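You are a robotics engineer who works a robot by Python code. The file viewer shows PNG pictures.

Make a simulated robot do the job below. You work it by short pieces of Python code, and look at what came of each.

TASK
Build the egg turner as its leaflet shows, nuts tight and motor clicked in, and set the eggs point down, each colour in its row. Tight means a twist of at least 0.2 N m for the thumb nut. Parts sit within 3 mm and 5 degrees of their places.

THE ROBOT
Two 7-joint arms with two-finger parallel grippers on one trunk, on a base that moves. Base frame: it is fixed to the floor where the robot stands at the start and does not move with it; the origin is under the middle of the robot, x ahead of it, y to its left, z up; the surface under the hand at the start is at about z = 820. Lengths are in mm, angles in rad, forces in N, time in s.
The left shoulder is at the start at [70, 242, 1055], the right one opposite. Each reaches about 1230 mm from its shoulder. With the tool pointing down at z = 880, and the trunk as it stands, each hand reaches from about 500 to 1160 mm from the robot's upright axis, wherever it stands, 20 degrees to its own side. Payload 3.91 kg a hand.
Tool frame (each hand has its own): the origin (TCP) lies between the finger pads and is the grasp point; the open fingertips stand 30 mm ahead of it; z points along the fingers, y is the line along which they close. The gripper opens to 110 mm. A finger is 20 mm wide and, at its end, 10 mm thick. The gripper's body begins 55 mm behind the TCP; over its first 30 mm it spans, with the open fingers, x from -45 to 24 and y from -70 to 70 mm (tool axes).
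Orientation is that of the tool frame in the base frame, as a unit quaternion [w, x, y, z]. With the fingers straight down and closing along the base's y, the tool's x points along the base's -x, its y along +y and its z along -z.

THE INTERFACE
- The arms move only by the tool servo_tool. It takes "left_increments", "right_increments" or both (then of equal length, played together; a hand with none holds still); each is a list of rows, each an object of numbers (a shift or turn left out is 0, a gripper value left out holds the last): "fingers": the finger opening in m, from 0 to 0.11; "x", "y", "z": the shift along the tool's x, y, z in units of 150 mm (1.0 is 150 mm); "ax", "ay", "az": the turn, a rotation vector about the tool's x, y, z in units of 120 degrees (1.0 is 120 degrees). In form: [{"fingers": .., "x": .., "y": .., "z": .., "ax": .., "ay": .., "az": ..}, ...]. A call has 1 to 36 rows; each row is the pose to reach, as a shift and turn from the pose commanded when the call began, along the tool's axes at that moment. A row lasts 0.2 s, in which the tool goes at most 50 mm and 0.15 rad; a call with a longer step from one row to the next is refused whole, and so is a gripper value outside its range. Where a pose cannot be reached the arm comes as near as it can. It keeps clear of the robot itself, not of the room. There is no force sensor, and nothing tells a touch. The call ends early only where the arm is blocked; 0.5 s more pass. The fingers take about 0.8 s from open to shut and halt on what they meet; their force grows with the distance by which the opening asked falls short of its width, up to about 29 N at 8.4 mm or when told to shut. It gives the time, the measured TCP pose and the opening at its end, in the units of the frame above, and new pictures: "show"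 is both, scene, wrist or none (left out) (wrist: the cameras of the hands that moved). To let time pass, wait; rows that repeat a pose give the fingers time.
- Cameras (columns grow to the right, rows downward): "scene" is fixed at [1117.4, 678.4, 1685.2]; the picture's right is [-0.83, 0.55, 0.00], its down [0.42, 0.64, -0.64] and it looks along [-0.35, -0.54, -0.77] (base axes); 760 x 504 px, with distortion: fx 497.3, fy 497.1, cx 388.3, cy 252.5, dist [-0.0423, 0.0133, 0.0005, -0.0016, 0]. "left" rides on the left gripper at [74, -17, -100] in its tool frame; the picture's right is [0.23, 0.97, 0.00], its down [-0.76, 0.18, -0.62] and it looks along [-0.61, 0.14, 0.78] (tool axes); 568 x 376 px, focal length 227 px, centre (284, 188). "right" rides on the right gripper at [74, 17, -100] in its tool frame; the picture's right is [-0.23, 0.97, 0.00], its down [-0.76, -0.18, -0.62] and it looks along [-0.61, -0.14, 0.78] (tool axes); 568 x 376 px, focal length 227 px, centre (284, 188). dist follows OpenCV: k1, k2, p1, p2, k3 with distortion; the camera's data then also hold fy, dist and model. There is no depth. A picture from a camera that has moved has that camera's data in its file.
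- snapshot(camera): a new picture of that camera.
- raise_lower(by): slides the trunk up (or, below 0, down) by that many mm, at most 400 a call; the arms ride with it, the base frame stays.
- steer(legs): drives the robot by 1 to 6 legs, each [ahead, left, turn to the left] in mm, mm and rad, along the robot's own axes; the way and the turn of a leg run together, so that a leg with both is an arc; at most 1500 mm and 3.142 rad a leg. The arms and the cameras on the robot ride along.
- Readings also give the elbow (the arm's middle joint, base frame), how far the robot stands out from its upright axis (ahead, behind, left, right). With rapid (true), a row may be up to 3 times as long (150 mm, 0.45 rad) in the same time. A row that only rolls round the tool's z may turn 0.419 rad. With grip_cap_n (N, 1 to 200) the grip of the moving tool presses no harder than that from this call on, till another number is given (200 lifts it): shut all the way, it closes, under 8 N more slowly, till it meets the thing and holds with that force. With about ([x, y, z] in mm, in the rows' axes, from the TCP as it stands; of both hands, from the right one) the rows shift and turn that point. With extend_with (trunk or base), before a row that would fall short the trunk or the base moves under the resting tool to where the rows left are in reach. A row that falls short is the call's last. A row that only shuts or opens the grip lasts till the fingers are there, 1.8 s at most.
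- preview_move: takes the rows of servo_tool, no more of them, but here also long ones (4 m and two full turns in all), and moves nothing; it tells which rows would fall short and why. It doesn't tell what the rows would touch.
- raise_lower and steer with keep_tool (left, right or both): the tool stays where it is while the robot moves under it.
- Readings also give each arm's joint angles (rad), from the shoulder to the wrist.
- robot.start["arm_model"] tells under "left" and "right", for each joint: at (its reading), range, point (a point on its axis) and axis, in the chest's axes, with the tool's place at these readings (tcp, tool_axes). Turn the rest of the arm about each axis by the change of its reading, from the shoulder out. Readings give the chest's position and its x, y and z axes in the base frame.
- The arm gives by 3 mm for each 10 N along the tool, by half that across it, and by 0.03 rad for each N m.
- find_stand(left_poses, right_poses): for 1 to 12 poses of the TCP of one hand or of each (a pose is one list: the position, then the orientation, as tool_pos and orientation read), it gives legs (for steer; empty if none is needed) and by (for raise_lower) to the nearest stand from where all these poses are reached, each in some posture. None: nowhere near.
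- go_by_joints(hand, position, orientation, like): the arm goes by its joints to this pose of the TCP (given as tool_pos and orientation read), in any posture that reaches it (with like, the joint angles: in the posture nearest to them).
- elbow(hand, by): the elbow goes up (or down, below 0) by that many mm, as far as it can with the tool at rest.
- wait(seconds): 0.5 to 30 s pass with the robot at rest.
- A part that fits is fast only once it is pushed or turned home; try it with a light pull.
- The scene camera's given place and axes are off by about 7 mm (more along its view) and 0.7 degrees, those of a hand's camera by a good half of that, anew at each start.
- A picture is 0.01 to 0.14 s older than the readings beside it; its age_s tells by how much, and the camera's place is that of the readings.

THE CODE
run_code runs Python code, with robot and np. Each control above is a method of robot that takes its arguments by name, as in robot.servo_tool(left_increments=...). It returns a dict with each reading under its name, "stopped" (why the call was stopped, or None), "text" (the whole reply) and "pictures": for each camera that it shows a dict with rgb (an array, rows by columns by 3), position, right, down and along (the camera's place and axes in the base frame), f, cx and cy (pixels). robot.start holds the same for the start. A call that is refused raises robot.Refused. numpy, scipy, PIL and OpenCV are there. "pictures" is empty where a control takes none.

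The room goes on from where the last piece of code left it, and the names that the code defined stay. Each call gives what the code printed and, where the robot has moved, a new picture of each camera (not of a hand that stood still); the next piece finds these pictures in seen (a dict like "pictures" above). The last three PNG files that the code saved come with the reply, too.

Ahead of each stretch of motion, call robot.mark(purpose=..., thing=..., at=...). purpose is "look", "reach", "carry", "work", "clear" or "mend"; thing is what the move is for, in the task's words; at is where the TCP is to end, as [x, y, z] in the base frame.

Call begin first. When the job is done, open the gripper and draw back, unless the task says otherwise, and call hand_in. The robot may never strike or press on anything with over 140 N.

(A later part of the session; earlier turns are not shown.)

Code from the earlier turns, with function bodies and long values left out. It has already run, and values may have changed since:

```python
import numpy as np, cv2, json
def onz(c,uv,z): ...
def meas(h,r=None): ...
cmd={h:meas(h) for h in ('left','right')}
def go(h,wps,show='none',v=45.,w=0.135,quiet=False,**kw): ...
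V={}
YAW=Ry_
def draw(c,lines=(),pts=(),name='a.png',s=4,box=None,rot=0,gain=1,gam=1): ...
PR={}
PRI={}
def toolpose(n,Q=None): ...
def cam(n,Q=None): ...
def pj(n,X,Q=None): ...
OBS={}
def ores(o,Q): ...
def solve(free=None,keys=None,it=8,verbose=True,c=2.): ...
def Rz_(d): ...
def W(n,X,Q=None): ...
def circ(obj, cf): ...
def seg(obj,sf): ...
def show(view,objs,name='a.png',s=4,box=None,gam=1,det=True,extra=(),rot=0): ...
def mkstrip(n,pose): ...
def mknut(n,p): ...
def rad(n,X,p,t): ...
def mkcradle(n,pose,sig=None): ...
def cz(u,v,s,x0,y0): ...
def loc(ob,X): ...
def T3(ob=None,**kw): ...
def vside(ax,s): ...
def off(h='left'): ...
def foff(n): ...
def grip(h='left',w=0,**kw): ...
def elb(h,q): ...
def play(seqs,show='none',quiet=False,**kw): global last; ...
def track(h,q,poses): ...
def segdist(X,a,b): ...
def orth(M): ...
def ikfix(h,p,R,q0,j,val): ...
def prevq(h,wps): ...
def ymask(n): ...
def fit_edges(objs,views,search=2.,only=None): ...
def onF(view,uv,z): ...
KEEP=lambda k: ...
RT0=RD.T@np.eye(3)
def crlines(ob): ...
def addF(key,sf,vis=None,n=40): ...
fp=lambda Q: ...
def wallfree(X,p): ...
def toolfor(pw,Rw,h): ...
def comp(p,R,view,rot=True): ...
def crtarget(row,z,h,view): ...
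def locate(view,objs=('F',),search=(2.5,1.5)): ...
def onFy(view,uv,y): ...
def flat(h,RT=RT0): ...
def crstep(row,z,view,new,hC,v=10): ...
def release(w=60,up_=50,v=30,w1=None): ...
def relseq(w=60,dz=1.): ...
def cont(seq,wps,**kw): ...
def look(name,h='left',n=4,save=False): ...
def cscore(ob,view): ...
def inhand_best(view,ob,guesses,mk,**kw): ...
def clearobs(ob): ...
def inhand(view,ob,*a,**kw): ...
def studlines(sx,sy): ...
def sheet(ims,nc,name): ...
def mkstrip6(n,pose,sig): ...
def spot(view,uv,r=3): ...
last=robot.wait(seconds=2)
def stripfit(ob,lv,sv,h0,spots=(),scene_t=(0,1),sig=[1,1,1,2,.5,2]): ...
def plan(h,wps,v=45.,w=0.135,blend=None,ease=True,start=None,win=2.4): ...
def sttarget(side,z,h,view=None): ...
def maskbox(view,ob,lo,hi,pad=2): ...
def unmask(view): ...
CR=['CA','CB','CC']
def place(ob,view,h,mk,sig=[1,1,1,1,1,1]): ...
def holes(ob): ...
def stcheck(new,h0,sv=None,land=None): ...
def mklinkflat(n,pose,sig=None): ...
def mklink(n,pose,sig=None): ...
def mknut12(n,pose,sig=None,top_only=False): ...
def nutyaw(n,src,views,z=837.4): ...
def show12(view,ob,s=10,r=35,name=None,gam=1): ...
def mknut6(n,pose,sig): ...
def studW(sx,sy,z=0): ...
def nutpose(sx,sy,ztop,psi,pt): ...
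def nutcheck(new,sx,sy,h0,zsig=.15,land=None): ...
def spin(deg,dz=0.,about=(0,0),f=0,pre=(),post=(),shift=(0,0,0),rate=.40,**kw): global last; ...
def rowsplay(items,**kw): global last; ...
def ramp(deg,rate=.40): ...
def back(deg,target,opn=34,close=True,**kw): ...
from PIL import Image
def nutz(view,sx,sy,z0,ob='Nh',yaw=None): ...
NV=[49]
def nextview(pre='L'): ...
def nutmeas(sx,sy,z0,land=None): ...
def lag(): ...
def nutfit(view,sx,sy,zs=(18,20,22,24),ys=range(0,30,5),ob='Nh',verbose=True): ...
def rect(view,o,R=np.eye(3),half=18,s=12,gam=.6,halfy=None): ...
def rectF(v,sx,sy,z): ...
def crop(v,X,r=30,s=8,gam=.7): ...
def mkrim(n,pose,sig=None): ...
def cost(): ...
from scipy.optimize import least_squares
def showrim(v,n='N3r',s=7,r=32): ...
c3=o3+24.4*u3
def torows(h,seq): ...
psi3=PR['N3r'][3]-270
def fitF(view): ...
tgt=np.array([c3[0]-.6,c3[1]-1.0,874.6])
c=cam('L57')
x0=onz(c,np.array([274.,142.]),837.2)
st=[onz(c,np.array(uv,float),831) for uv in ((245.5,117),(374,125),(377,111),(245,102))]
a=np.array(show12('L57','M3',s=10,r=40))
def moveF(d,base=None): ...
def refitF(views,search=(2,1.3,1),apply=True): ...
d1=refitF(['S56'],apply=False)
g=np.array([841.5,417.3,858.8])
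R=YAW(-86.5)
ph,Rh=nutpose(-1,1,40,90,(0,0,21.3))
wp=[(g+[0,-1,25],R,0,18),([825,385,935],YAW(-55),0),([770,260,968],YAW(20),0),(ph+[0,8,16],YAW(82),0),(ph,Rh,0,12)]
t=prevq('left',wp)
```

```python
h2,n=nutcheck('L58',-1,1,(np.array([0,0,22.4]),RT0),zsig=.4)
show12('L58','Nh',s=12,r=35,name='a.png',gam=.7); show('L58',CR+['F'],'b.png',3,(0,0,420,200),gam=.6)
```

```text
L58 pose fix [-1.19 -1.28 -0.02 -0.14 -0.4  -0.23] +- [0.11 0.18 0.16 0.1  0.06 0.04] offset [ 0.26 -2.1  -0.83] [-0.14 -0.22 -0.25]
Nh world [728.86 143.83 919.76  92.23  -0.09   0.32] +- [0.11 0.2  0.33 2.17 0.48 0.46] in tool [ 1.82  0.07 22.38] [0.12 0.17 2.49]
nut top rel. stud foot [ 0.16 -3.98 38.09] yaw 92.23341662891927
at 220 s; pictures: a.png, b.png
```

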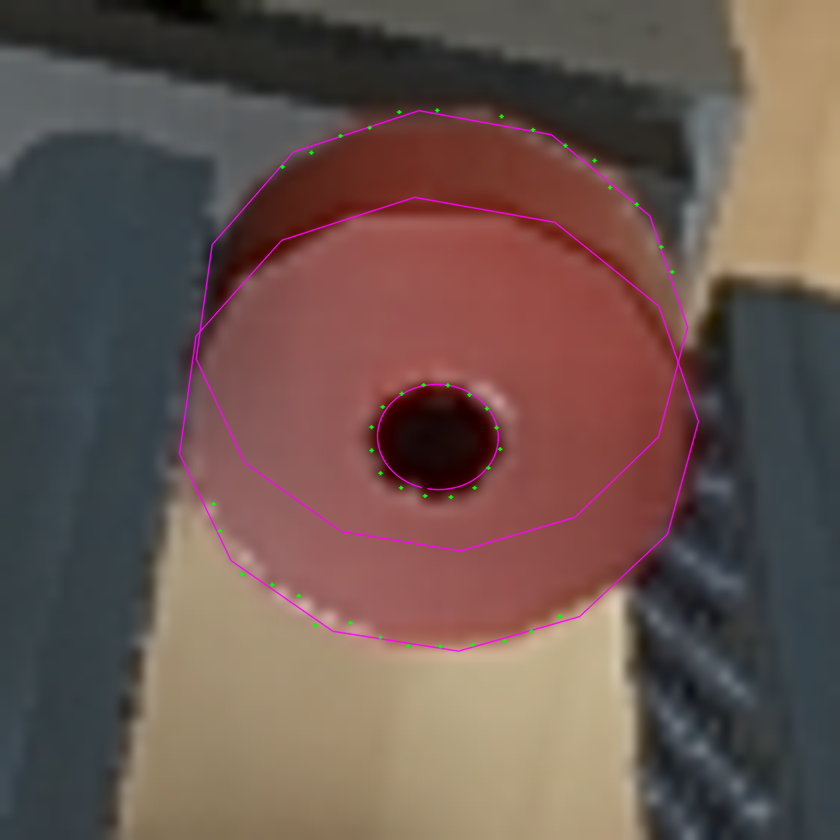

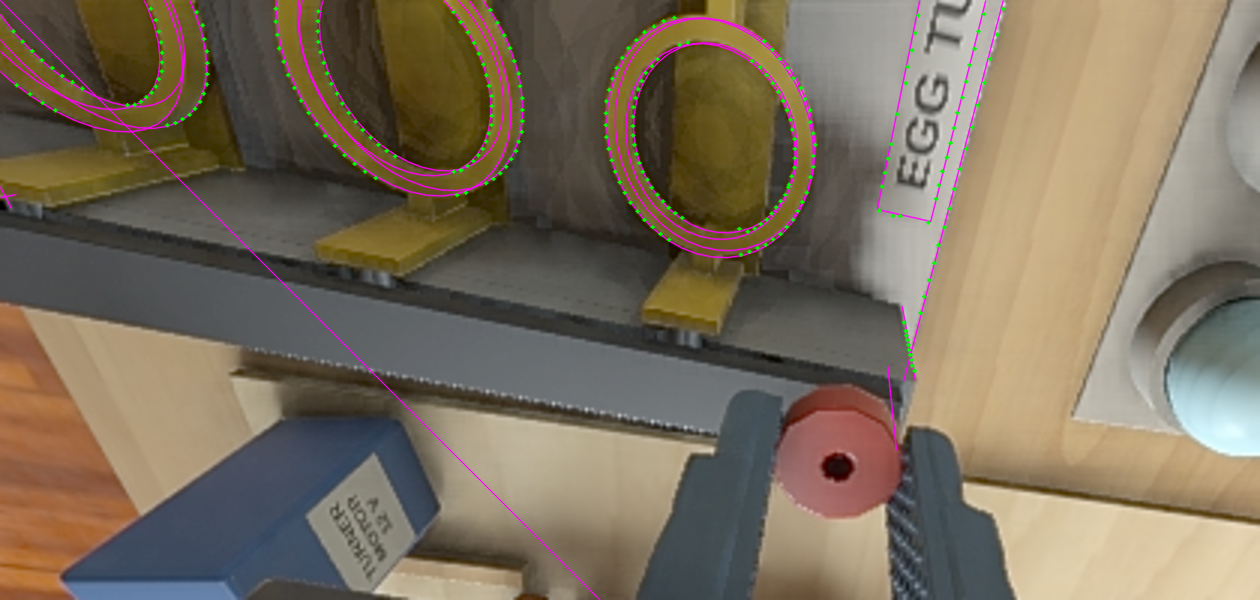

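```python
print(PRI['dL58'])
def relnut(view,h,sx,sy):
    p,R=toolpose(view); return loc('F',p+R@h)-[sx*110,sy*109.4,0]
for objs in (['F'],CR,CR+['F']):
    for k in [k for k in OBS if k[0]=='e' and k[2]=='L58' and k[1][0] in CR+['F']]: del OBS[k]
    maskbox('L58','Nh',(-14,-14,-13),(14,14,0),1); locate('L58',objs,(2,1.2)); unmask('L58'); print(objs,relnut('L58',h2[0],-1,1))
L=[W('F',[[x,y,z] for x,y in ((-124.7,118.2),(124.7,118.2),(124.7,100.6),(-124.7,100.6),(-124.7,118.2))]) for z in (0,8)]+[W('F',[[-127,99.4,0],[127,99.4,0]])]
draw(cam('L58'),L,[],'a.png',6,(120,80,330,190),gam=.6)
```

```text
(array([0., 0., 0., 0., 0., 0.]), array([0.4 , 0.4 , 0.4 , 0.12, 0.12, 0.12]))
L58 pose fix [-0.45 -1.36 -0.22 -0.21  0.02  0.12] +- [0.2  0.24 0.38 0.1  0.1  0.1 ] offset [ 1.01 -2.18 -1.03] [-0.21  0.2   0.1 ]
['F'] [ 0.74 -4.11 37.89]
L58 pose fix [-1.08 -1.07  0.49 -0.13 -0.28 -0.34] +- [0.12 0.19 0.24 0.1  0.07 0.04] offset [ 0.38 -1.89 -0.33] [-0.13 -0.1  -0.36]
['CA', 'CB', 'CC'] [ 0.23 -3.77 38.59]
L58 pose fix [-1.19 -1.28 -0.01 -0.14 -0.4  -0.23] +- [0.11 0.18 0.16 0.1  0.06 0.04] offset [ 0.26 -2.1  -0.82] [-0.15 -0.22 -0.25]
['CA', 'CB', 'CC', 'F'] [ 0.16 -3.98 38.1 ]
at 220 s; pictures: a.png
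```

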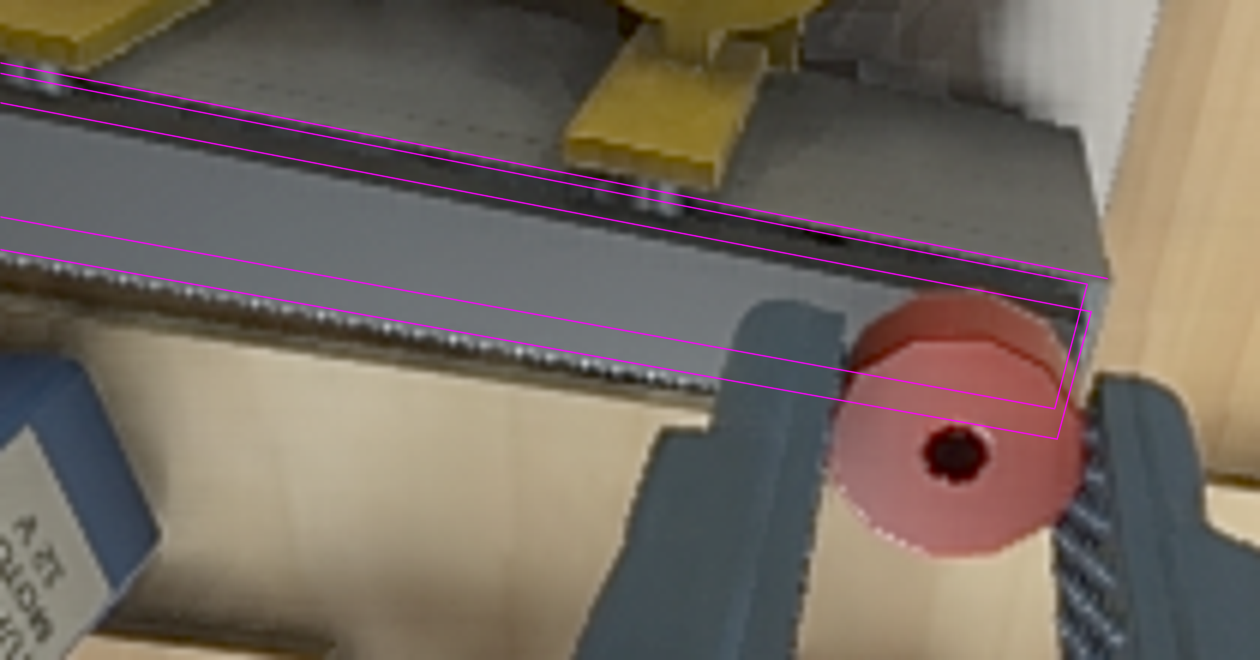

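```python
p,R=cmd['left']; R2=YAW(98); pt=h2[0]
tgt=p+Rz_(PR['F'][3])@np.array([-.4,3.9,-3.2])+R@pt-R2@pt
robot.mark(purpose='carry',thing='second thumb nut',at=[float(v) for v in tgt-[0,0,9]])
go('left',[(tgt,R2,0,5)],w=.08); h2b,n=nutcheck('L59',-1,1,h2,zsig=.2)
```

```text
left pos [727.6 152.4 938.9] err [-0.22  0.72 -0.87] rot err deg [-0.16 -0.01  0.19] w 25.5 q [ 1.63  0.76 -1.45  1.91  1.66 -1.7   2.86] t 220.8
L59 pose fix [ 0.11 -1.14 -0.31 -0.12 -0.16 -0.24] +- [0.15 0.18 0.17 0.1  0.08 0.06] offset [-0.13 -0.83 -1.22] [-0.23 -0.19 -0.12]
Nh world [727.91 148.9  916.18 102.08   0.17   0.63] +- [0.11 0.13 0.19 2.19 0.48 0.46] in tool [ 1.86  0.1  22.38] [0.17 0.21 1.71]
nut top rel. stud foot [-0.64  1.12 34.51] yaw 102.07536656403101
at 221 s; pictures: scene, left
```

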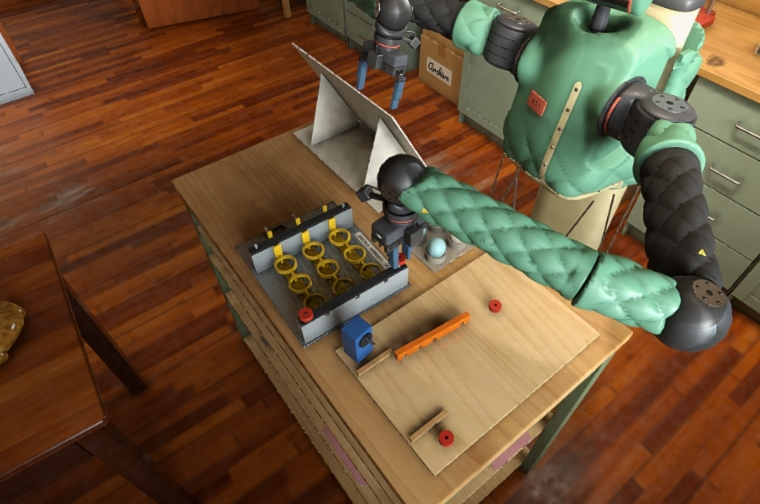

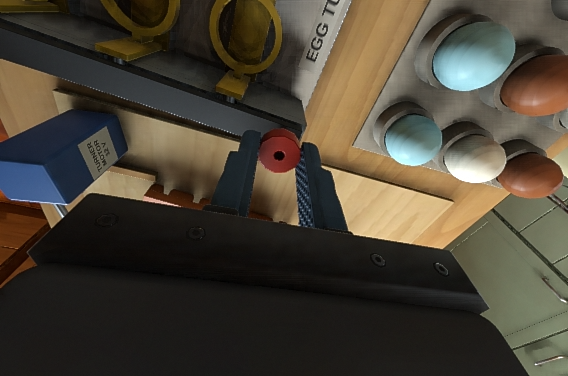

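```python
p,R=cmd['left']
go('left',[(p+[.3,-.4,-2.5],R,0,3),(p+[.3,-.4,-11],R,0,4)])
h2c,n=nutcheck('L60',-1,1,h2b,zsig=.2)
```

```text
left pos [728.7 151.6 930.7] err [0.58 0.32 1.93] rot err deg [-0.14 -0.33  0.03] w 24.9 q [ 1.62  0.77 -1.46  1.92  1.64 -1.69  2.87] t 222.4
L60 pose fix [-0.45 -0.64 -0.82 -0.03 -0.07 -0.15] +- [0.13 0.16 0.16 0.1  0.08 0.06] offset [-0.14 -0.87  0.22] [-0.13 -0.34 -0.09]
Nh world [728.36 147.92 906.65 107.2    0.26   0.71] +- [0.11 0.13 0.19 2.1  0.48 0.46] in tool [ 2.45  0.09 22.35] [0.2  0.15 5.09]
nut top rel. stud foot [-0.23  0.13 24.98] yaw 107.20053255020655
at 222 s; pictures: scene, left
```

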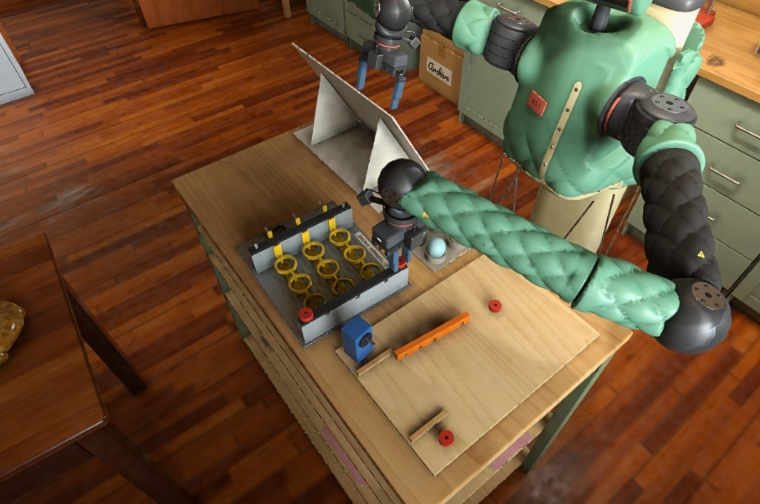

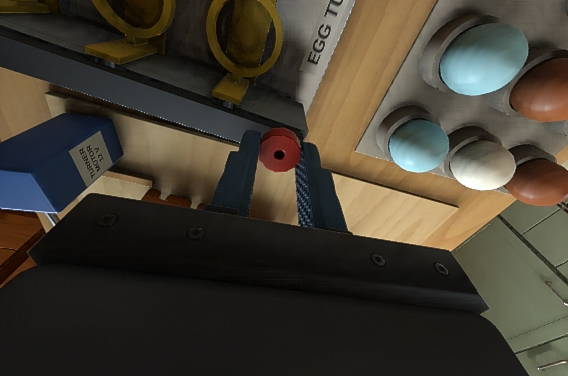

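```python
from scipy.ndimage import map_coordinates, gaussian_filter1d
def nutphase(v,sx,sy,z,pr=True):
    p,R=toolpose(v); o=studW(sx,sy,z); c=np.asarray(cam(v)['rgb'],float); yc=np.degrees(np.arctan2(R[1,1],R[0,1]))
    # centre from the hole
    th=np.arange(0,360,1.5); th=th[np.abs((th-yc+90)%180-90)>24]; rr=np.arange(10.5,15.5,.05); out=[]
    for t in th:
        d=np.array([np.cos(np.radians(t)),np.sin(np.radians(t)),0]); uv=pj(v,o+rr[:,None]*d)
        pr_=np.stack([map_coordinates(c[...,k],uv[:,::-1].T,order=3,prefilter=False) for k in range(3)],1)
        g=np.linalg.norm(gaussian_filter1d(pr_,5,axis=0,order=1,mode='nearest'),axis=1); i=g.argmax(); out.append((t,rr[i],g[i]))
    t,r,g=np.array(out).T; tr=np.radians(t); near=(np.cos(tr)*R[0,0]+np.sin(tr)*R[1,0])>0; res=[]
    for ph in np.arange(0,30,.5):
        a=np.radians((t-ph+15)%30-15); y=r-12.9/np.cos(a); e=np.zeros(len(t))
        for m in (near,~near):
            A=np.c_[np.ones(m.sum()),np.cos(tr[m]),np.sin(tr[m])]; w=np.ones(m.sum())
            for _ in range(4): x=np.linalg.lstsq(A*w[:,None],y[m]*w,rcond=None)[0]; e[m]=y[m]-A@x; w=1/np.sqrt(1+(e[m]/.15)**2)
        res.append(np.log(1+(e/.15)**2).mean())
    res=np.array(res); ph=res.argmin()*.5
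    if pr: print(v,'flat normal %.1f'%ph,'rel fingers %.1f'%((ph-yc+15)%30-15),'fit %.2f/%.2f'%(res.min(),res.max()))
    return ph
spin(330,dz=-.3,about=(1.9,.1))
zt,v=nutmeas(-1,1,25.2); nutphase(v,-1,1,zt+.3); print('lag',lag())
pm,Rm=meas('left'); print(pm,cmd['left'][0]+Rm@np.array([1.9,.1,0]),studW(-1,1,0),foff(v))
```

```text
left pos [727.2 150.8 928.3] err [ 0.01 -0.14 -0.17] rot err deg [ 0.06 -0.41 -0.05] w 24.5 q [ 1.54  0.76 -1.37  1.92  1.6  -1.74 -2.89] t 226.0
L52 pose fix [-0.28 -0.38 -0.35 -0.11 -0.14  0.18] +- [0.15 0.16 0.27 0.1  0.1  0.07] offset [-0.72 -1.2  -0.74] [-0.04 -0.49  0.1 ]
L52 nut top [-0.   -0.02 25.23] yaw 119.8 rel tool yaw -8.2 tool z [ 2.73 -0.32 20.85]
L52 flat normal 0.5 rel fingers -7.6 fit 1.14/1.67
lag -0.05439713277923862
[727.2 150.8 928.3] [728.28 149.38 928.48] [728.59 147.8  881.67] (array([-0.72, -1.2 , -0.74]), array([-0.04, -0.49,  0.1 ]))
at 226 s; pictures: scene, left
```

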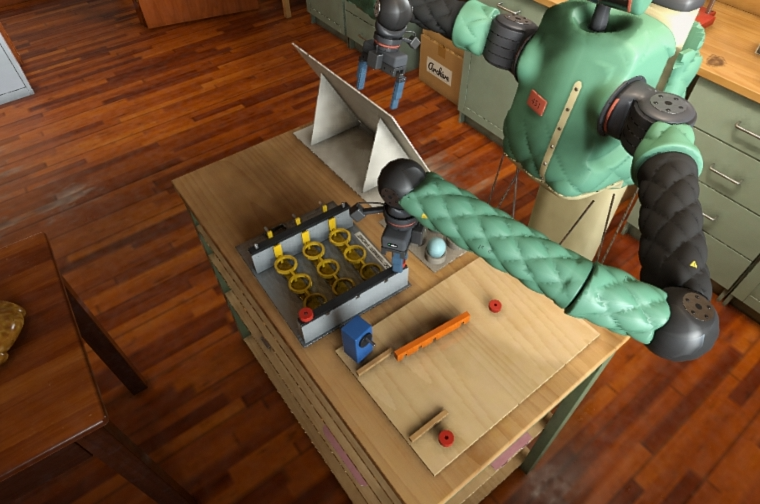

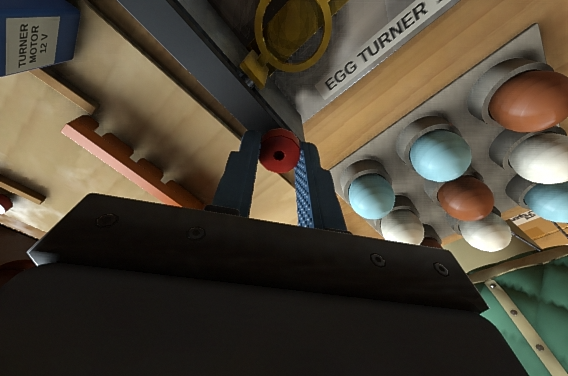

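```python
NV[0]=61
robot.mark(purpose='work',thing='second thumb nut',at=[728.9,148.5,925.])
zt=25.2
for k in range(4):
    back(330,[728.9,148.5,studW(-1,1,zt+21.5)[2]]); spin(330,dz=-.73)
    z,v=nutmeas(-1,1,zt-.73); zt-=.73; nutphase(v,-1,1,z+.3); print('expected',zt,'lag',lag())
    if abs(lag())>.5: break
```

```text
left pos [729.4 148.1 928.4] err [ 0.5  -0.4   0.03] rot err deg [ 0.17 -0.15  0.19] w 26.2 q [ 1.61  0.76 -1.46  1.91  1.64 -1.69  2.87] t 231.2
left pos [728.  148.5 927. ] err [-0.9   0.   -0.64] rot err deg [ 0.05 -0.15 -0.31] w 26.2 q [ 1.54  0.75 -1.38  1.92  1.6  -1.74 -2.9 ] t 234.9
L61 pose fix [ 0.02 -0.61 -0.54 -0.07 -0.21  0.19] +- [0.15 0.16 0.27 0.1  0.1  0.07] offset [-0.62 -0.84 -0.87] [ 0.01 -0.33 -0.15]
L61 nut top [ 0.02  0.01 23.95] yaw 122.5 rel tool yaw -5.3 tool z [ 0.01 -0.26 21.15]
L61 flat normal 2.0 rel fingers -5.9 fit 1.54/1.91
expected 24.47 lag -0.31050729694874724
left pos [727.5 148.2 927.5] err [-1.4  -0.3  -0.14] rot err deg [ 0.1  -0.24 -0.05] w 26.2 q [ 1.61  0.76 -1.46  1.92  1.64 -1.69  2.87] t 239.8
left pos [728.  148.3 926.6] err [-0.9  -0.2  -0.31] rot err deg [0.31 0.11 0.05] w 26.2 q [ 1.54  0.75 -1.38  1.91  1.6  -1.74 -2.89] t 243.5
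L62 pose fix [-0.23 -0.39 -0.49 -0.04 -0.2   0.16] +- [0.15 0.16 0.27 0.1  0.1  0.07] offset [-0.47 -0.95 -0.53] [ 0.29 -0.09  0.2 ]
L62 nut top [ 0.02 -0.01 23.1 ] yaw 120.5 rel tool yaw -7.7 tool z [-0.02 -0.19 21.61]
L62 flat normal 0.0 rel fingers -8.2 fit 1.38/1.83
expected 23.74 lag 0.04857055247243669
left pos [728.8 148.5 926.7] err [-0.1   0.   -0.21] rot err deg [0.16 0.01 0.11] w 24.5 q [ 1.61  0.76 -1.45  1.91  1.64 -1.7   2.87] t 248.5
left pos [728.8 149.  927.6] err [-0.1   0.5   1.42] rot err deg [0.31 0.11 0.3 ] w 26.1 q [ 1.54  0.75 -1.37  1.91  1.6  -1.74 -2.88] t 252.3
L63 pose fix [ 0.04 -1.18 -0.64 -0.09 -0.2   0.24] +- [0.15 0.16 0.27 0.1  0.1  0.07] offset [-0.55 -0.77 -0.17] [ 0.25 -0.04  0.53]
L63 nut top [ 0.03  0.02 22.73] yaw 129.7 rel tool yaw 1.1 tool z [ 0.15 -0.19 21.61]
L63 flat normal 23.5 rel fingers 15.0 fit 1.26/1.66
expected 23.009999999999998 lag 0.3047787461431186
left pos [728.3 147.3 924.9] err [-0.6  -1.2  -1.28] rot err deg [-0.01  0.16  0.03] w 25.4 q [ 1.6   0.76 -1.45  1.91  1.63 -1.69  2.87] t 257.5
left pos [729.1 148.2 925.9] err [ 0.2  -0.3   0.45] rot err deg [ 0.41  0.06 -0.05] w 26.1 q [ 1.55  0.75 -1.38  1.91  1.61 -1.74 -2.89] t 261.3
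L64 pose fix [ 0.37 -1.51 -0.82 -0.08 -0.26  0.38] +- [0.15 0.16 0.26 0.1  0.1  0.07] offset [ 0.   -1.27 -0.61] [ 0.32 -0.14  0.33]
L64 nut top [ 0.1   0.09 22.46] yaw 133.1 rel tool yaw 4.8 tool z [-0.6  -0.13 20.71]
L64 flat normal 20.5 rel fingers 12.2 fit 1.46/1.99
expected 22.279999999999998 lag -0.05439713277923961
at 261 s; pictures: scene
```

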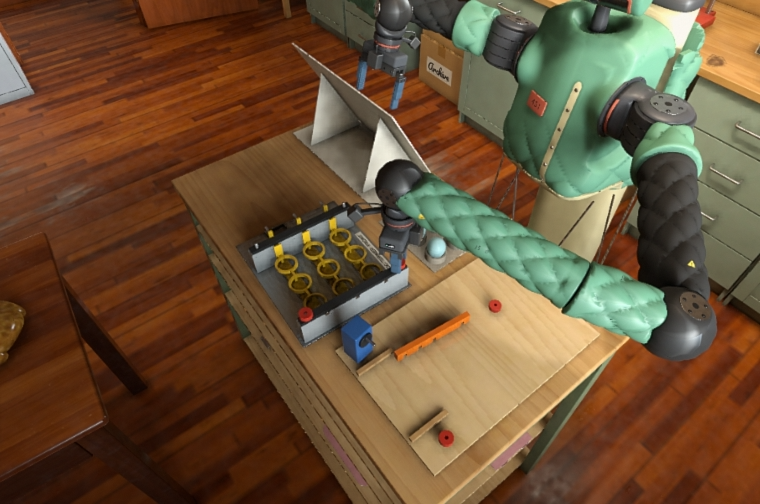

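```python
back(40,[728.9,148.5,925.6],grip_cap_n=200); z,va=nutmeas(-1,1,22.3); nutphase(va,-1,1,22.4)
spin(20,rate=.12); z,vb=nutmeas(-1,1,22.3); nutphase(vb,-1,1,22.4); print('lag',lag())
a=[rectF(v,-1,1,22.6) for v in ('L61','L62','L63','L64',va,vb)]
Image.fromarray(np.vstack([np.hstack(a[:3]),np.hstack(a[3:])])).save('a.png')
```

```text
left pos [729.5 148.7 926.8] err [0.6 0.2 1.2] rot err deg [-0.01 -0.11  0.29] w 25.8 q [ 1.55  0.75 -1.38  1.91  1.6  -1.74 -2.19] t 263.5
L65 pose fix [-0.93  0.16 -0.79 -0.11 -0.    0.48] +- [0.11 0.09 0.2  0.06 0.06 0.03] offset [-0.2  -0.27  0.1 ] [-0.13 -0.07  0.81]
L65 nut top [ 0.04  0.27 22.31] yaw 171.4 rel tool yaw 2.6 tool z [-0.09  0.13 21.72]
L65 flat normal 19.0 rel fingers 0.2 fit 1.46/1.88
left pos [729.7 148.3 926.7] err [ 0.8 -0.2  1.1] rot err deg [0.36 0.02 0.9 ] w 24.3 q [ 1.55  0.75 -1.38  1.91  1.6  -1.74 -2.52] t 264.6
L66 pose fix [-0.58  0.01 -1.05 -0.19 -0.08  0.57] +- [0.11 0.1  0.19 0.07 0.07 0.03] offset [-0.1  -0.49  0.25] [ 0.17 -0.02  1.47]
L66 nut top [ 0.07  0.19 22.84] yaw 142.7 rel tool yaw -6.8 tool z [-0.09  0.14 21.34]
L66 flat normal 19.5 rel fingers -10.0 fit 1.33/1.79
lag 0.8965472148110998
at 265 s; pictures: scene, left, a.png
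```

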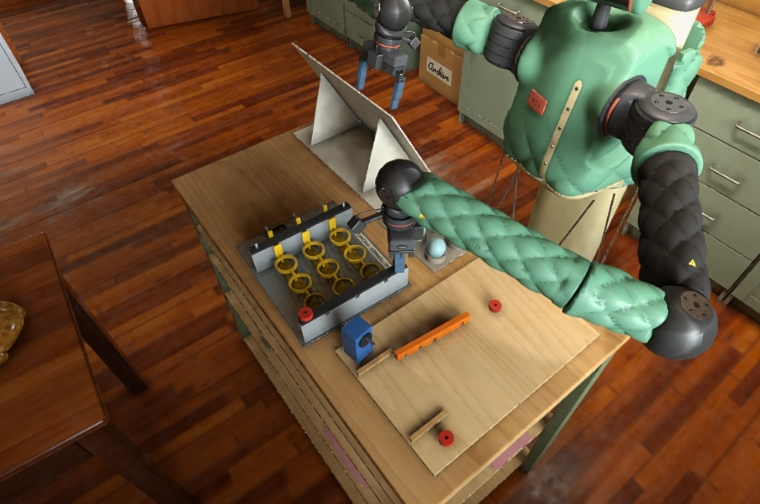

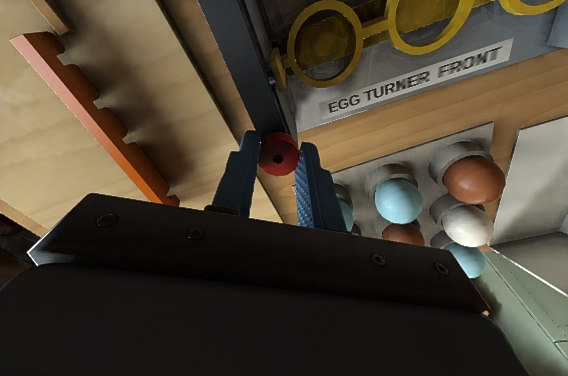

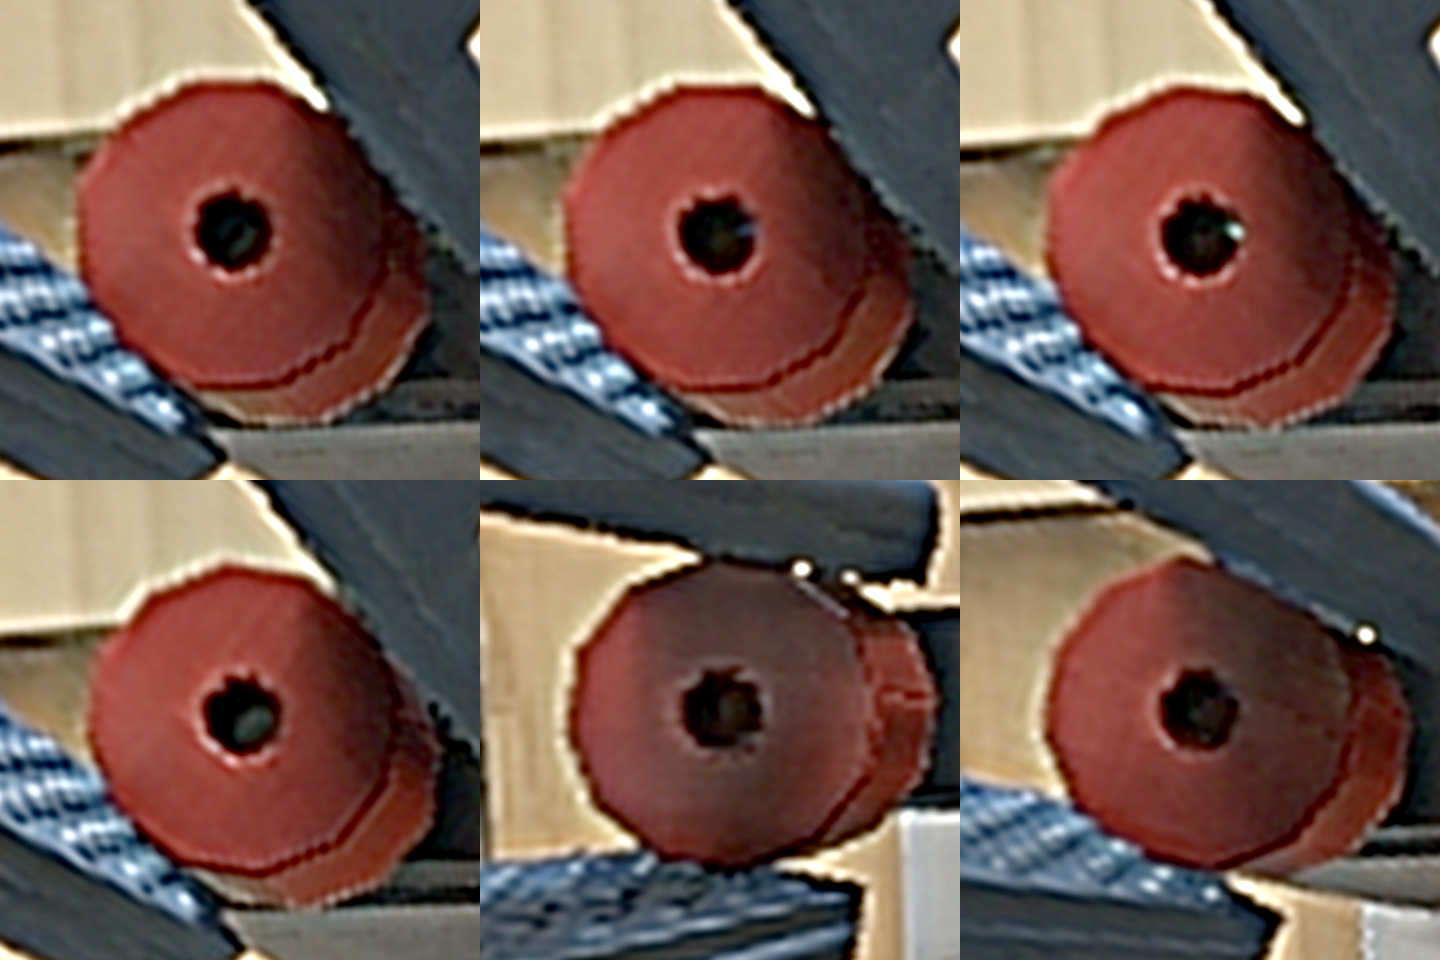

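```python
look('S66','scene',8)
a=np.array(draw(cam('S56'),[],[],None,6,(340,80,450,220)))
c=cam('S56'); p,R=toolpose('L56'); t=np.linspace(0,6.3,60)
L=[p+np.c_[r*np.cos(t),r*np.sin(t),z+0*t] for r,z in ((105,100),(105,130))]
box=np.array([[x,y,z] for x,y,z in ((60,-35,-90),(95,-35,-90),(95,0,-90),(60,0,-90),(60,-35,-90))],float)
b=np.array(draw(c,L+[p+box@R.T],[],None,6,(385,300,505,440)))
Image.fromarray(np.hstack([a,b])).save('a.png')
print([k for k in V if k[0]=='R'])
```

```text
['R0', 'R1']
at 265 s; pictures: a.png
```

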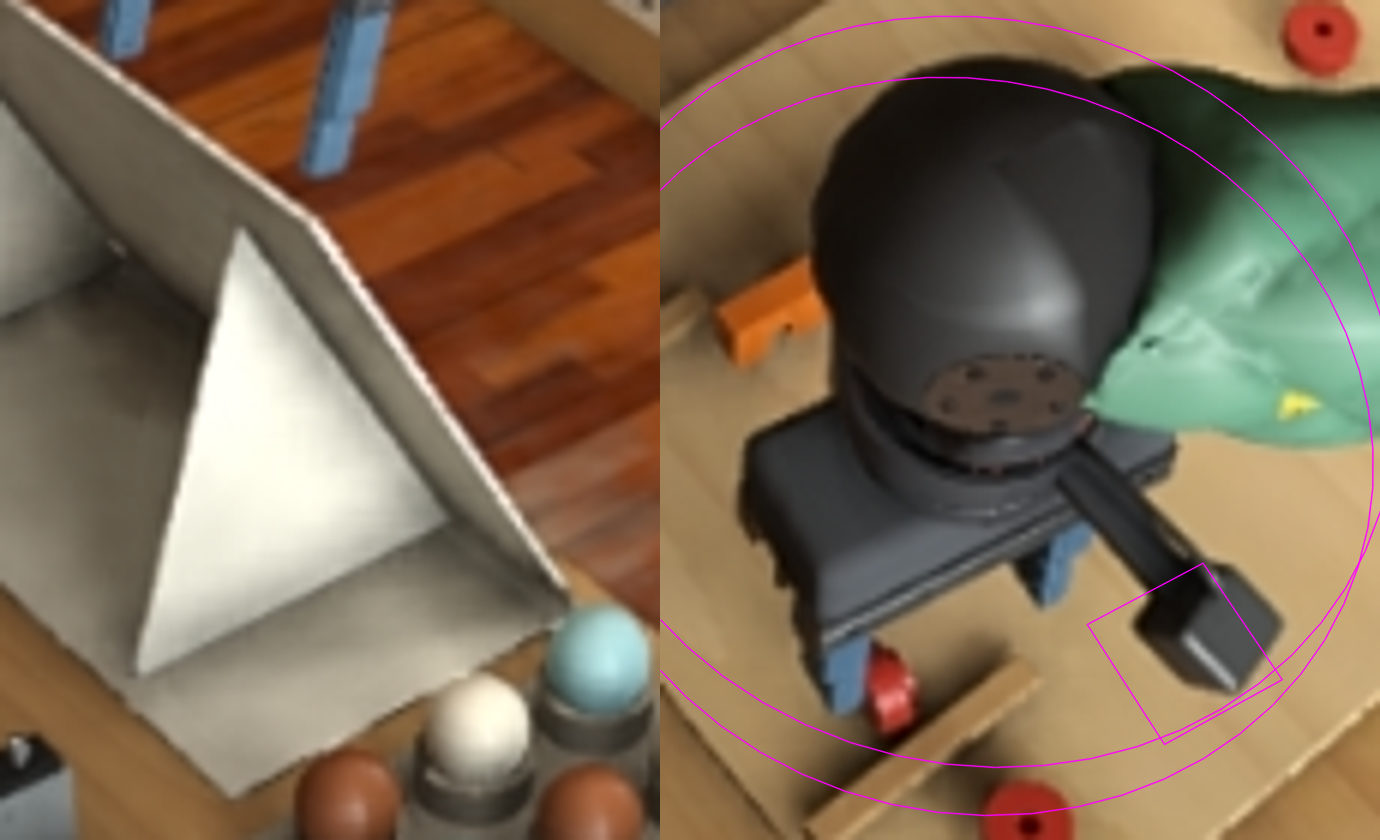

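```python
c=cam('S56')
b1=onz(c,cz(232,797,6,340,80),822); b2=onz(c,cz(572,598,6,340,80),822); s1=onz(c,cz(138,676,6,340,80),822); print(b1,b2,s1)
uv=cz(315,215,6,340,80)
for z in (1000,1030,1060,1090,1120): X=onz(c,uv,z); print(X, 'side of edge line',np.cross((b1-b2)/np.linalg.norm(b1-b2),X-b2)[2])
refitF(['S66'],apply=False)
print(studW(-1,-1,0))
Image.fromarray(np.hstack([np.asarray(cam(v)['rgb']).astype(np.uint8) for v in ('R0','R1')])).save('a.png')
```

```text
[641.96 -64.05 822.  ] [448.87 -84.93 822.  ] [ 635.12 -148.43  822.  ]
[ 527.99 -172.43 1000.  ] side of edge line -95.50490745535681
[ 553.32 -135.51 1030.  ] side of edge line -61.516585115563785
[ 578.66  -98.58 1060.  ] side of edge line -27.528262775770777
[ 603.99  -61.65 1090.  ] side of edge line 6.460059564022348
[ 629.33  -24.73 1120.  ] side of edge line 40.44838190381549
['S66'] shift [-0.78 -0.49 -0.23] n 480 F [841.81  41.75 881.67   1.72]
[735.14 -70.9  881.67]
Traceback (most recent call last):
  File "code107", line 7, in <module>
    Image.fromarray(np.hstack([np.asarray(cam(v)['rgb']).astype(np.uint8) for v in ('R0','R1')])).save('a.png')
                                          ~~~^^^
  File "code11", line 22, in cam
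    p,R=campose(n,Q); c=dict(V[n]['c']); c.update(position=p,right=R[:,0],down=R[:,1],along=R[:,2])
        ~~~~~~~^^^^^
  File "code11", line 20, in campose
    p,R=toolpose(n,Q); pc,Rc=NOM[h]; return p+R@(pc+X[:3]),R@rv(X[3:])@Rc
        ~~~~~~~~^^^^^
  File "code11", line 15, in toolpose
    Q=Q or PR; p,R=V[n]['T']; d=Q['d'+n]; return p+d[:3],rv(d[3:])@R
                   ~~~~^^^^^
KeyError: 'T'
at 265 s; pictures: none, as the robot has not moved
```

```python
refitF(['S66'])
p,R=cmd['left']; g=np.array([596.3,313.1,858.3]); Rg=YAW(-94)
wp=[(p+[0,0,26],R,38,30),(p+[-25,30,34],YAW(-190),38),([625,280,925],YAW(-112),38),(g+[0,0,32],Rg,38),(g,Rg,38,14)]
t=prevq('left',wp); print(t); assert 'short' not in t
robot.mark(purpose='clear',thing='second thumb nut',at=[float(v) for v in p+[0,0,26]])
rowsplay([((0,0,0),0,38)])
robot.mark(purpose='reach',thing='third thumb nut',at=[float(v) for v in g])
go('left',wp); look('L67'); c=cam('L67')
for s_ in (3,2,1.2): fit_edges(['M1'],['L67'],s_); solve(free=['dL67'],keys=lambda k:k[0]=='e' and k[2]=='L67',verbose=False)
pp,RR=toolpose('L67'); print(RR.T@(PR['M1'][:3]-pp))
```

```text
['S66'] shift [-0.78 -0.49 -0.23] n 480 F [841.04  41.25 881.67   1.49]
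every row is in reach
left pos [729.6 147.7 926.5] err [ 0.7 -0.8  0.9] rot err deg [ 0.5   0.09 -0.16] w 38.6 q [ 1.55  0.75 -1.38  1.91  1.6  -1.74 -2.54] t 265.4
left pos [597.  313.8 856.6] err [ 0.7  0.7 -1.7] rot err deg [-0.08 -0.08  0.03] w 38.6 q [ 1.47  1.18 -1.43  2.23  1.56 -1.63 -0.59] t 270.7
[-0.11 -0.09 20.04]
at 271 s; pictures: scene, left
```

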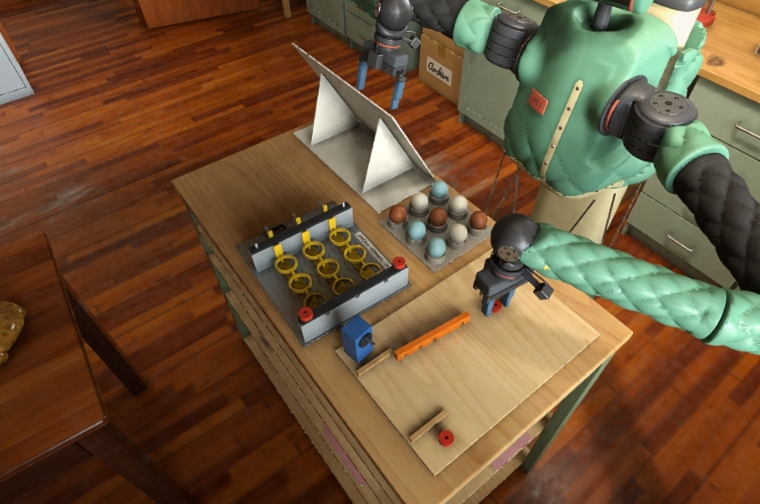

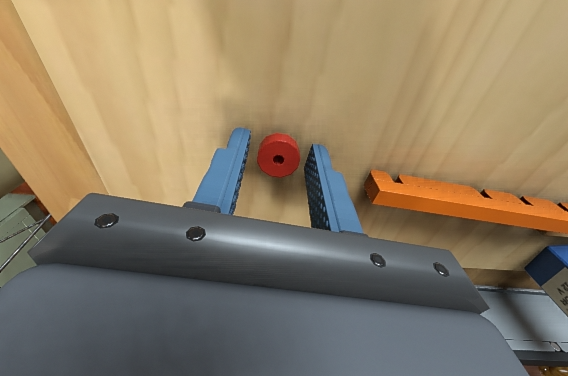

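```python
look('S67','scene',8); refitF(['S67'])
grip('left',0,grip_cap_n=16); g=cmd['left'][0]
ph,Rh=nutpose(-1,-1,39.5,72,(0,0,20))
wp=[(g+[0,0,25],Rg,0,22),([625,275,930],YAW(-65),0),([690,150,962],YAW(-10),0),([738,10,958],YAW(45),0),(ph+[0,5,12],YAW(68),0),(ph,Rh,0,12)]
t=prevq('left',wp); print(t); assert 'short' not in t
robot.mark(purpose='carry',thing='third thumb nut',at=[float(v) for v in ph])
go('left',wp); print(last["left joints allow a turn about the tool's z of"], last['left_elbow'])
h3,n=nutcheck('L68',-1,-1,(np.array([-.1,0,20.0]),RT0),zsig=.3)
```

```text
['S67'] shift [-0.07  0.05  0.03] n 489 F [840.97  41.3  881.67   1.51]
left pos [597.2 314.1 857.1] err [ 0.9  1.  -1.2] rot err deg [-0.15  0.33  0.03] w 25.6 q [ 1.47  1.18 -1.43  2.23  1.57 -1.63 -0.59] t 272.0
every row is in reach
left pos [733.6 -71.5 941.3] err [-0.3  -0.53  0.13] rot err deg [ 0.16 -0.03 -0.14] w 25.6 q [ 1.66  0.38 -1.51  1.73  1.67 -1.65  2.61] t 278.2
[5.585, -0.349] [582.3, 409.4, 1091.4]
L68 pose fix [ 0.64 -0.12 -0.67 -0.03 -0.11  0.13] +- [0.13 0.24 0.22 0.08 0.06 0.05] offset [ 0.28 -0.97 -0.54] [ 0.22 -0.07 -0.01]
Nh world [734.12 -72.08 920.74  74.58   0.01  -0.22] +- [0.11 0.17 0.27 2.24 0.48 0.46] in tool [ 0.24  0.01 19.89] [0.02 0.02 2.58]
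nut top rel. stud foot [ 0.2  -1.12 39.07] yaw 74.57545346221008
at 278 s; pictures: scene, left
```

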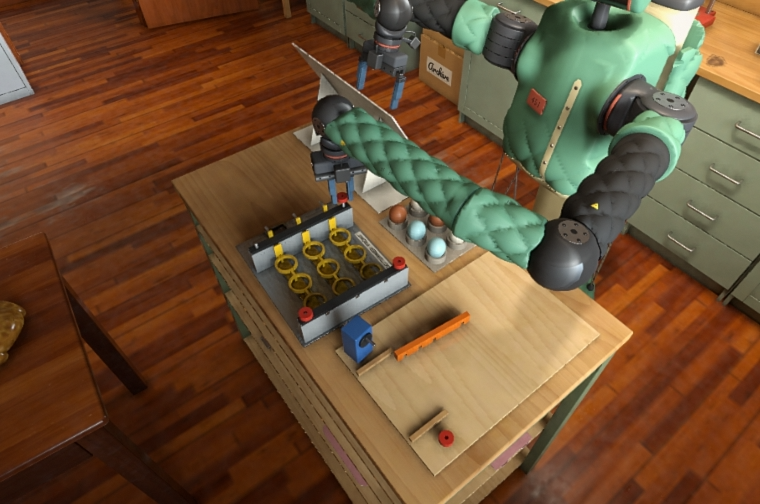

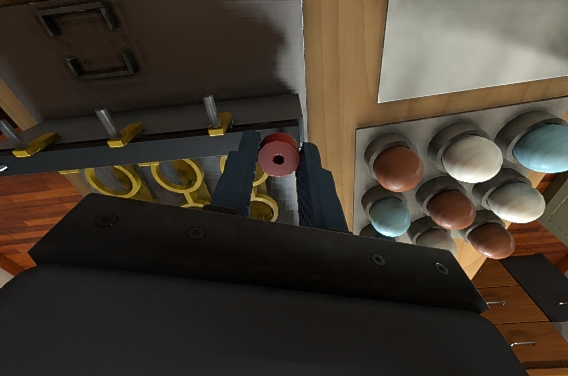

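```python
p,R=cmd['left']; R2=YAW(86); pt=h3[0]
tgt=p+np.array([-.2,.9,-4.2])+R@pt-R2@pt
robot.mark(purpose='carry',thing='third thumb nut',at=[float(v) for v in tgt-[0,0,10]])
go('left',[(tgt,R2,0,5)],w=.1); h3b,n=nutcheck('L69',-1,-1,h3,zsig=.2)
```

```text
left pos [732.2 -71.7 937.6] err [-1.44 -1.64  0.63] rot err deg [ 0.08 -0.08  0.19] w 25.6 q [ 1.66  0.38 -1.51  1.74  1.66 -1.65  2.86] t 279.3
L69 pose fix [-0.07 -1.06 -0.18 -0.04 -0.14  0.03] +- [0.11 0.19 0.17 0.08 0.05 0.04] offset [-0.92 -2.68  0.03] [ 0.12 -0.19  0.1 ]
Nh world [732.7  -73.03 917.06  87.5    0.02   0.31] +- [0.11 0.13 0.19 2.17 0.48 0.46] in tool [ 0.34  0.07 19.94] [ 0.19  0.41 -1.18]
nut top rel. stud foot [-1.26 -2.03 35.39] yaw 87.4975711784512
at 279 s; pictures: scene, left
```

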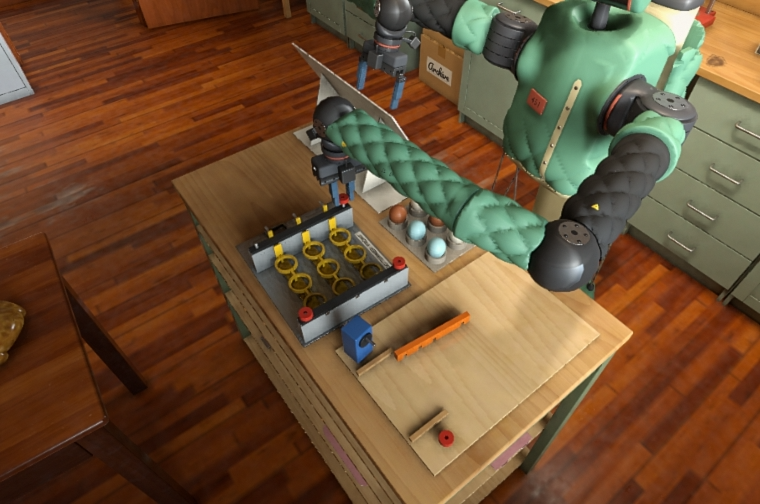

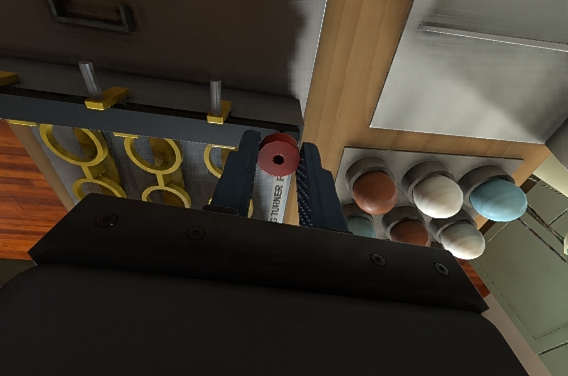

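```python
p,R=cmd['left']
go('left',[(p+[.9,1.5,-1.2],R,0,4)]); h3c,n=nutcheck('L70',-1,-1,h3b,zsig=.2)
if np.hypot(*n[:2])<1.1:
    p,R=cmd['left']; d=np.r_[-.4*n[:2],0]
    go('left',[(p+d+[0,0,-2.5],R,0,3),(p+d+[0,0,24.2-n[2]],R,0,4)]); h3d,n=nutcheck('L71',-1,-1,h3c,zsig=.2)
```

```text
left pos [733.3 -69.6 935.9] err [-1.24 -1.04  0.13] rot err deg [ 0.08 -0.08  0.03] w 25.6 q [ 1.68  0.39 -1.52  1.74  1.67 -1.64  2.86] t 279.9
L70 pose fix [-0.38 -1.42 -0.62 -0.07 -0.12  0.05] +- [0.1  0.19 0.17 0.08 0.05 0.04] offset [-1.36 -2.   -0.33] [ 0.06 -0.18  0.02]
Nh world [733.17 -70.81 915.45  87.86   0.15   0.71] +- [0.11 0.13 0.19 2.19 0.48 0.46] in tool [ 0.28  0.05 20.  ] [0.12 0.34 0.44]
nut top rel. stud foot [-0.72  0.18 33.77] yaw 87.85504656352418
left pos [733.4 -69.6 927.3] err [-1.43 -0.97  1.1 ] rot err deg [ 0.    0.   -0.13] w 25.4 q [ 1.67  0.39 -1.53  1.74  1.66 -1.63  2.86] t 280.9
L71 pose fix [ 0.22 -1.19  0.37 -0.05 -0.2   0.1 ] +- [0.1  0.19 0.16 0.09 0.05 0.05] offset [-1.27 -2.57  0.88] [-0.   -0.19  0.01]
Nh world [733.56 -71.91 907.08  86.45   0.26   1.11] +- [0.1  0.13 0.19 2.09 0.48 0.46] in tool [ 0.71  0.01 20.  ] [ 0.14  0.33 -1.39]
nut top rel. stud foot [-0.36 -0.93 25.4 ] yaw 86.45466651917789
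at 281 s; pictures: scene, left
```

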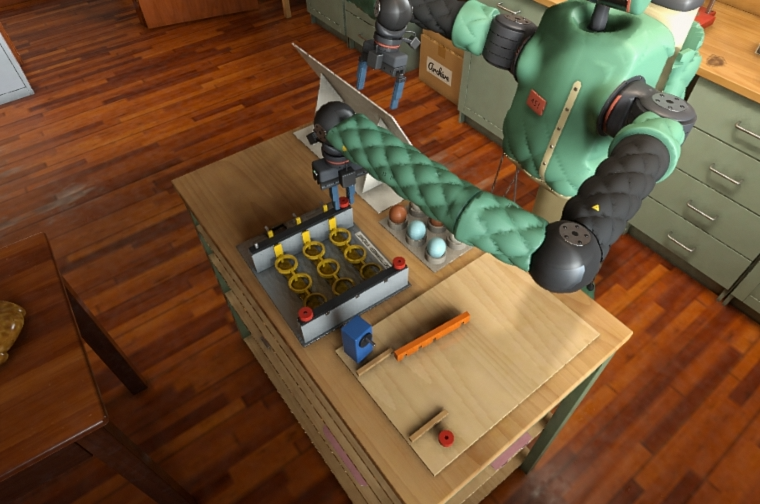

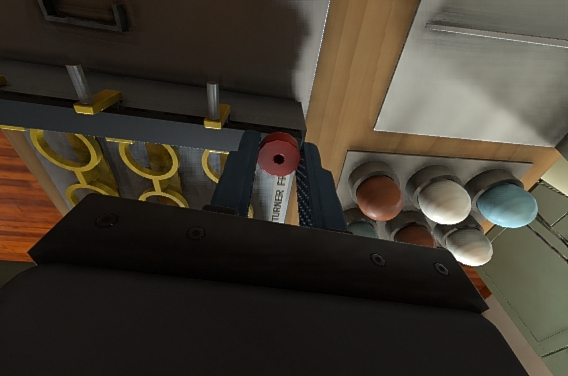

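```python
NV[0]=72
robot.mark(purpose='work',thing='third thumb nut',at=[733.7,-69.8,925.])
p,R=cmd['left']
spin(330,dz=-.6,about=(.4,0),shift=(733.7-p[0],-69.8-p[1],0))
z,v=nutmeas(-1,-1,25.); nutphase(v,-1,-1,z+.2); print('lag',lag())
zt=25.1
for k,deg in enumerate((330,330,240)):
    back(330,[733.7,-69.9,studW(-1,-1,zt+21.5)[2]]); spin(deg,dz=-deg/360*(1 if k<2 else .7))
    zt-=deg/360; z,v=nutmeas(-1,-1,max(zt,22.4)); nutphase(v,-1,-1,z+.2); print('expected',zt,'lag',lag())
    if abs(lag())>.6: break
```

```text
left pos [733.3 -70.3 926.2] err [-0.2  -0.46  0.6 ] rot err deg [-0.04  0.16 -0.01] w 25.2 q [ 1.58  0.38 -1.43  1.74  1.6  -1.71 -2.9 ] t 284.6
L72 pose fix [-1.15 -0.26  0.53 -0.24 -0.22 -0.09] +- [0.11 0.11 0.14 0.05 0.05 0.03] offset [-0.53 -0.54  1.29] [-0.22 -0.06 -0.09]
L72 nut top [-0.18 -0.15 25.54] yaw 114.9 rel tool yaw -1.0 tool z [ 0.93 -0.37 19.68]
L72 flat normal 25.5 rel fingers -0.4 fit 1.40/1.81
lag -0.010766408989445357
left pos [733.5 -69.9 929.8] err [-0.2   0.    1.53] rot err deg [0.17 0.16 0.03] w 25.3 q [ 1.68  0.39 -1.54  1.74  1.67 -1.62  2.86] t 289.7
left pos [733.5 -70.5 927.4] err [-0.2  -0.6   0.04] rot err deg [ 0.22  0.13 -0.27] w 24.6 q [ 1.59  0.38 -1.44  1.74  1.61 -1.71 -2.9 ] t 293.6
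L73 pose fix [-0.73 -0.04  0.07 -0.29 -0.24 -0.04] +- [0.11 0.12 0.14 0.05 0.05 0.03] offset [-0.35 -1.56  0.57] [-0.09 -0.08 -0.36]
L73 nut top [-0.18 -0.14 24.41] yaw 120.1 rel tool yaw 4.4 tool z [-0.2  -0.47 21.85]
L73 flat normal 2.5 rel fingers 6.9 fit 1.41/1.87
expected 24.183333333333334 lag -0.26579127716846324
left pos [733.3 -70.3 927.2] err [-0.4  -0.4  -0.16] rot err deg [ 0.16 -0.01  0.03] w 26.1 q [ 1.66  0.39 -1.52  1.74  1.66 -1.63  2.86] t 298.5
left pos [734.  -70.  926.4] err [ 0.3  -0.1  -0.04] rot err deg [ 0.04 -0.16 -0.27] w 26.0 q [ 1.58  0.38 -1.44  1.74  1.6  -1.7  -2.9 ] t 302.2
L74 pose fix [-0.46 -0.52  0.24 -0.31 -0.18 -0.1 ] +- [0.11 0.11 0.14 0.05 0.05 0.03] offset [-0.78 -1.08  0.37] [-0.33 -0.32 -0.31]
L74 nut top [-0.24 -0.18 23.7 ] yaw 122.2 rel tool yaw 6.5 tool z [ 0.31 -0.54 21.44]
L74 flat normal 4.0 rel fingers 8.3 fit 1.29/1.85
expected 23.266666666666666 lag -0.26579154284421164
left pos [733.9 -69.7 927.1] err [0.2  0.2  0.66] rot err deg [ 0.32 -0.01 -0.13] w 25.8 q [ 1.67  0.38 -1.53  1.74  1.66 -1.63  2.86] t 307.2
left pos [732.3 -69.2 925.5] err [-1.4   0.7  -0.47] rot err deg [0.11 0.03 0.02] w 24.4 q [ 1.59  0.38 -1.44  1.74  1.61 -1.7  -1.32] t 310.1
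L75 pose fix [ 1.21 -0.78  0.   -0.27 -0.17  0.41] +- [0.14 0.14 0.18 0.08 0.09 0.07] offset [-0.23 -0.62  0.08] [-0.08 -0.08  0.42]
L75 nut top [-0.12  0.23 21.94] yaw 212.2 rel tool yaw 5.8 tool z [ 0.16  0.29 22.45]
L75 flat normal 3.5 rel fingers 7.1 fit 0.85/1.47
expected 22.599999999999998 lag 0.01500959076904586
at 310 s; pictures: scene, left
```

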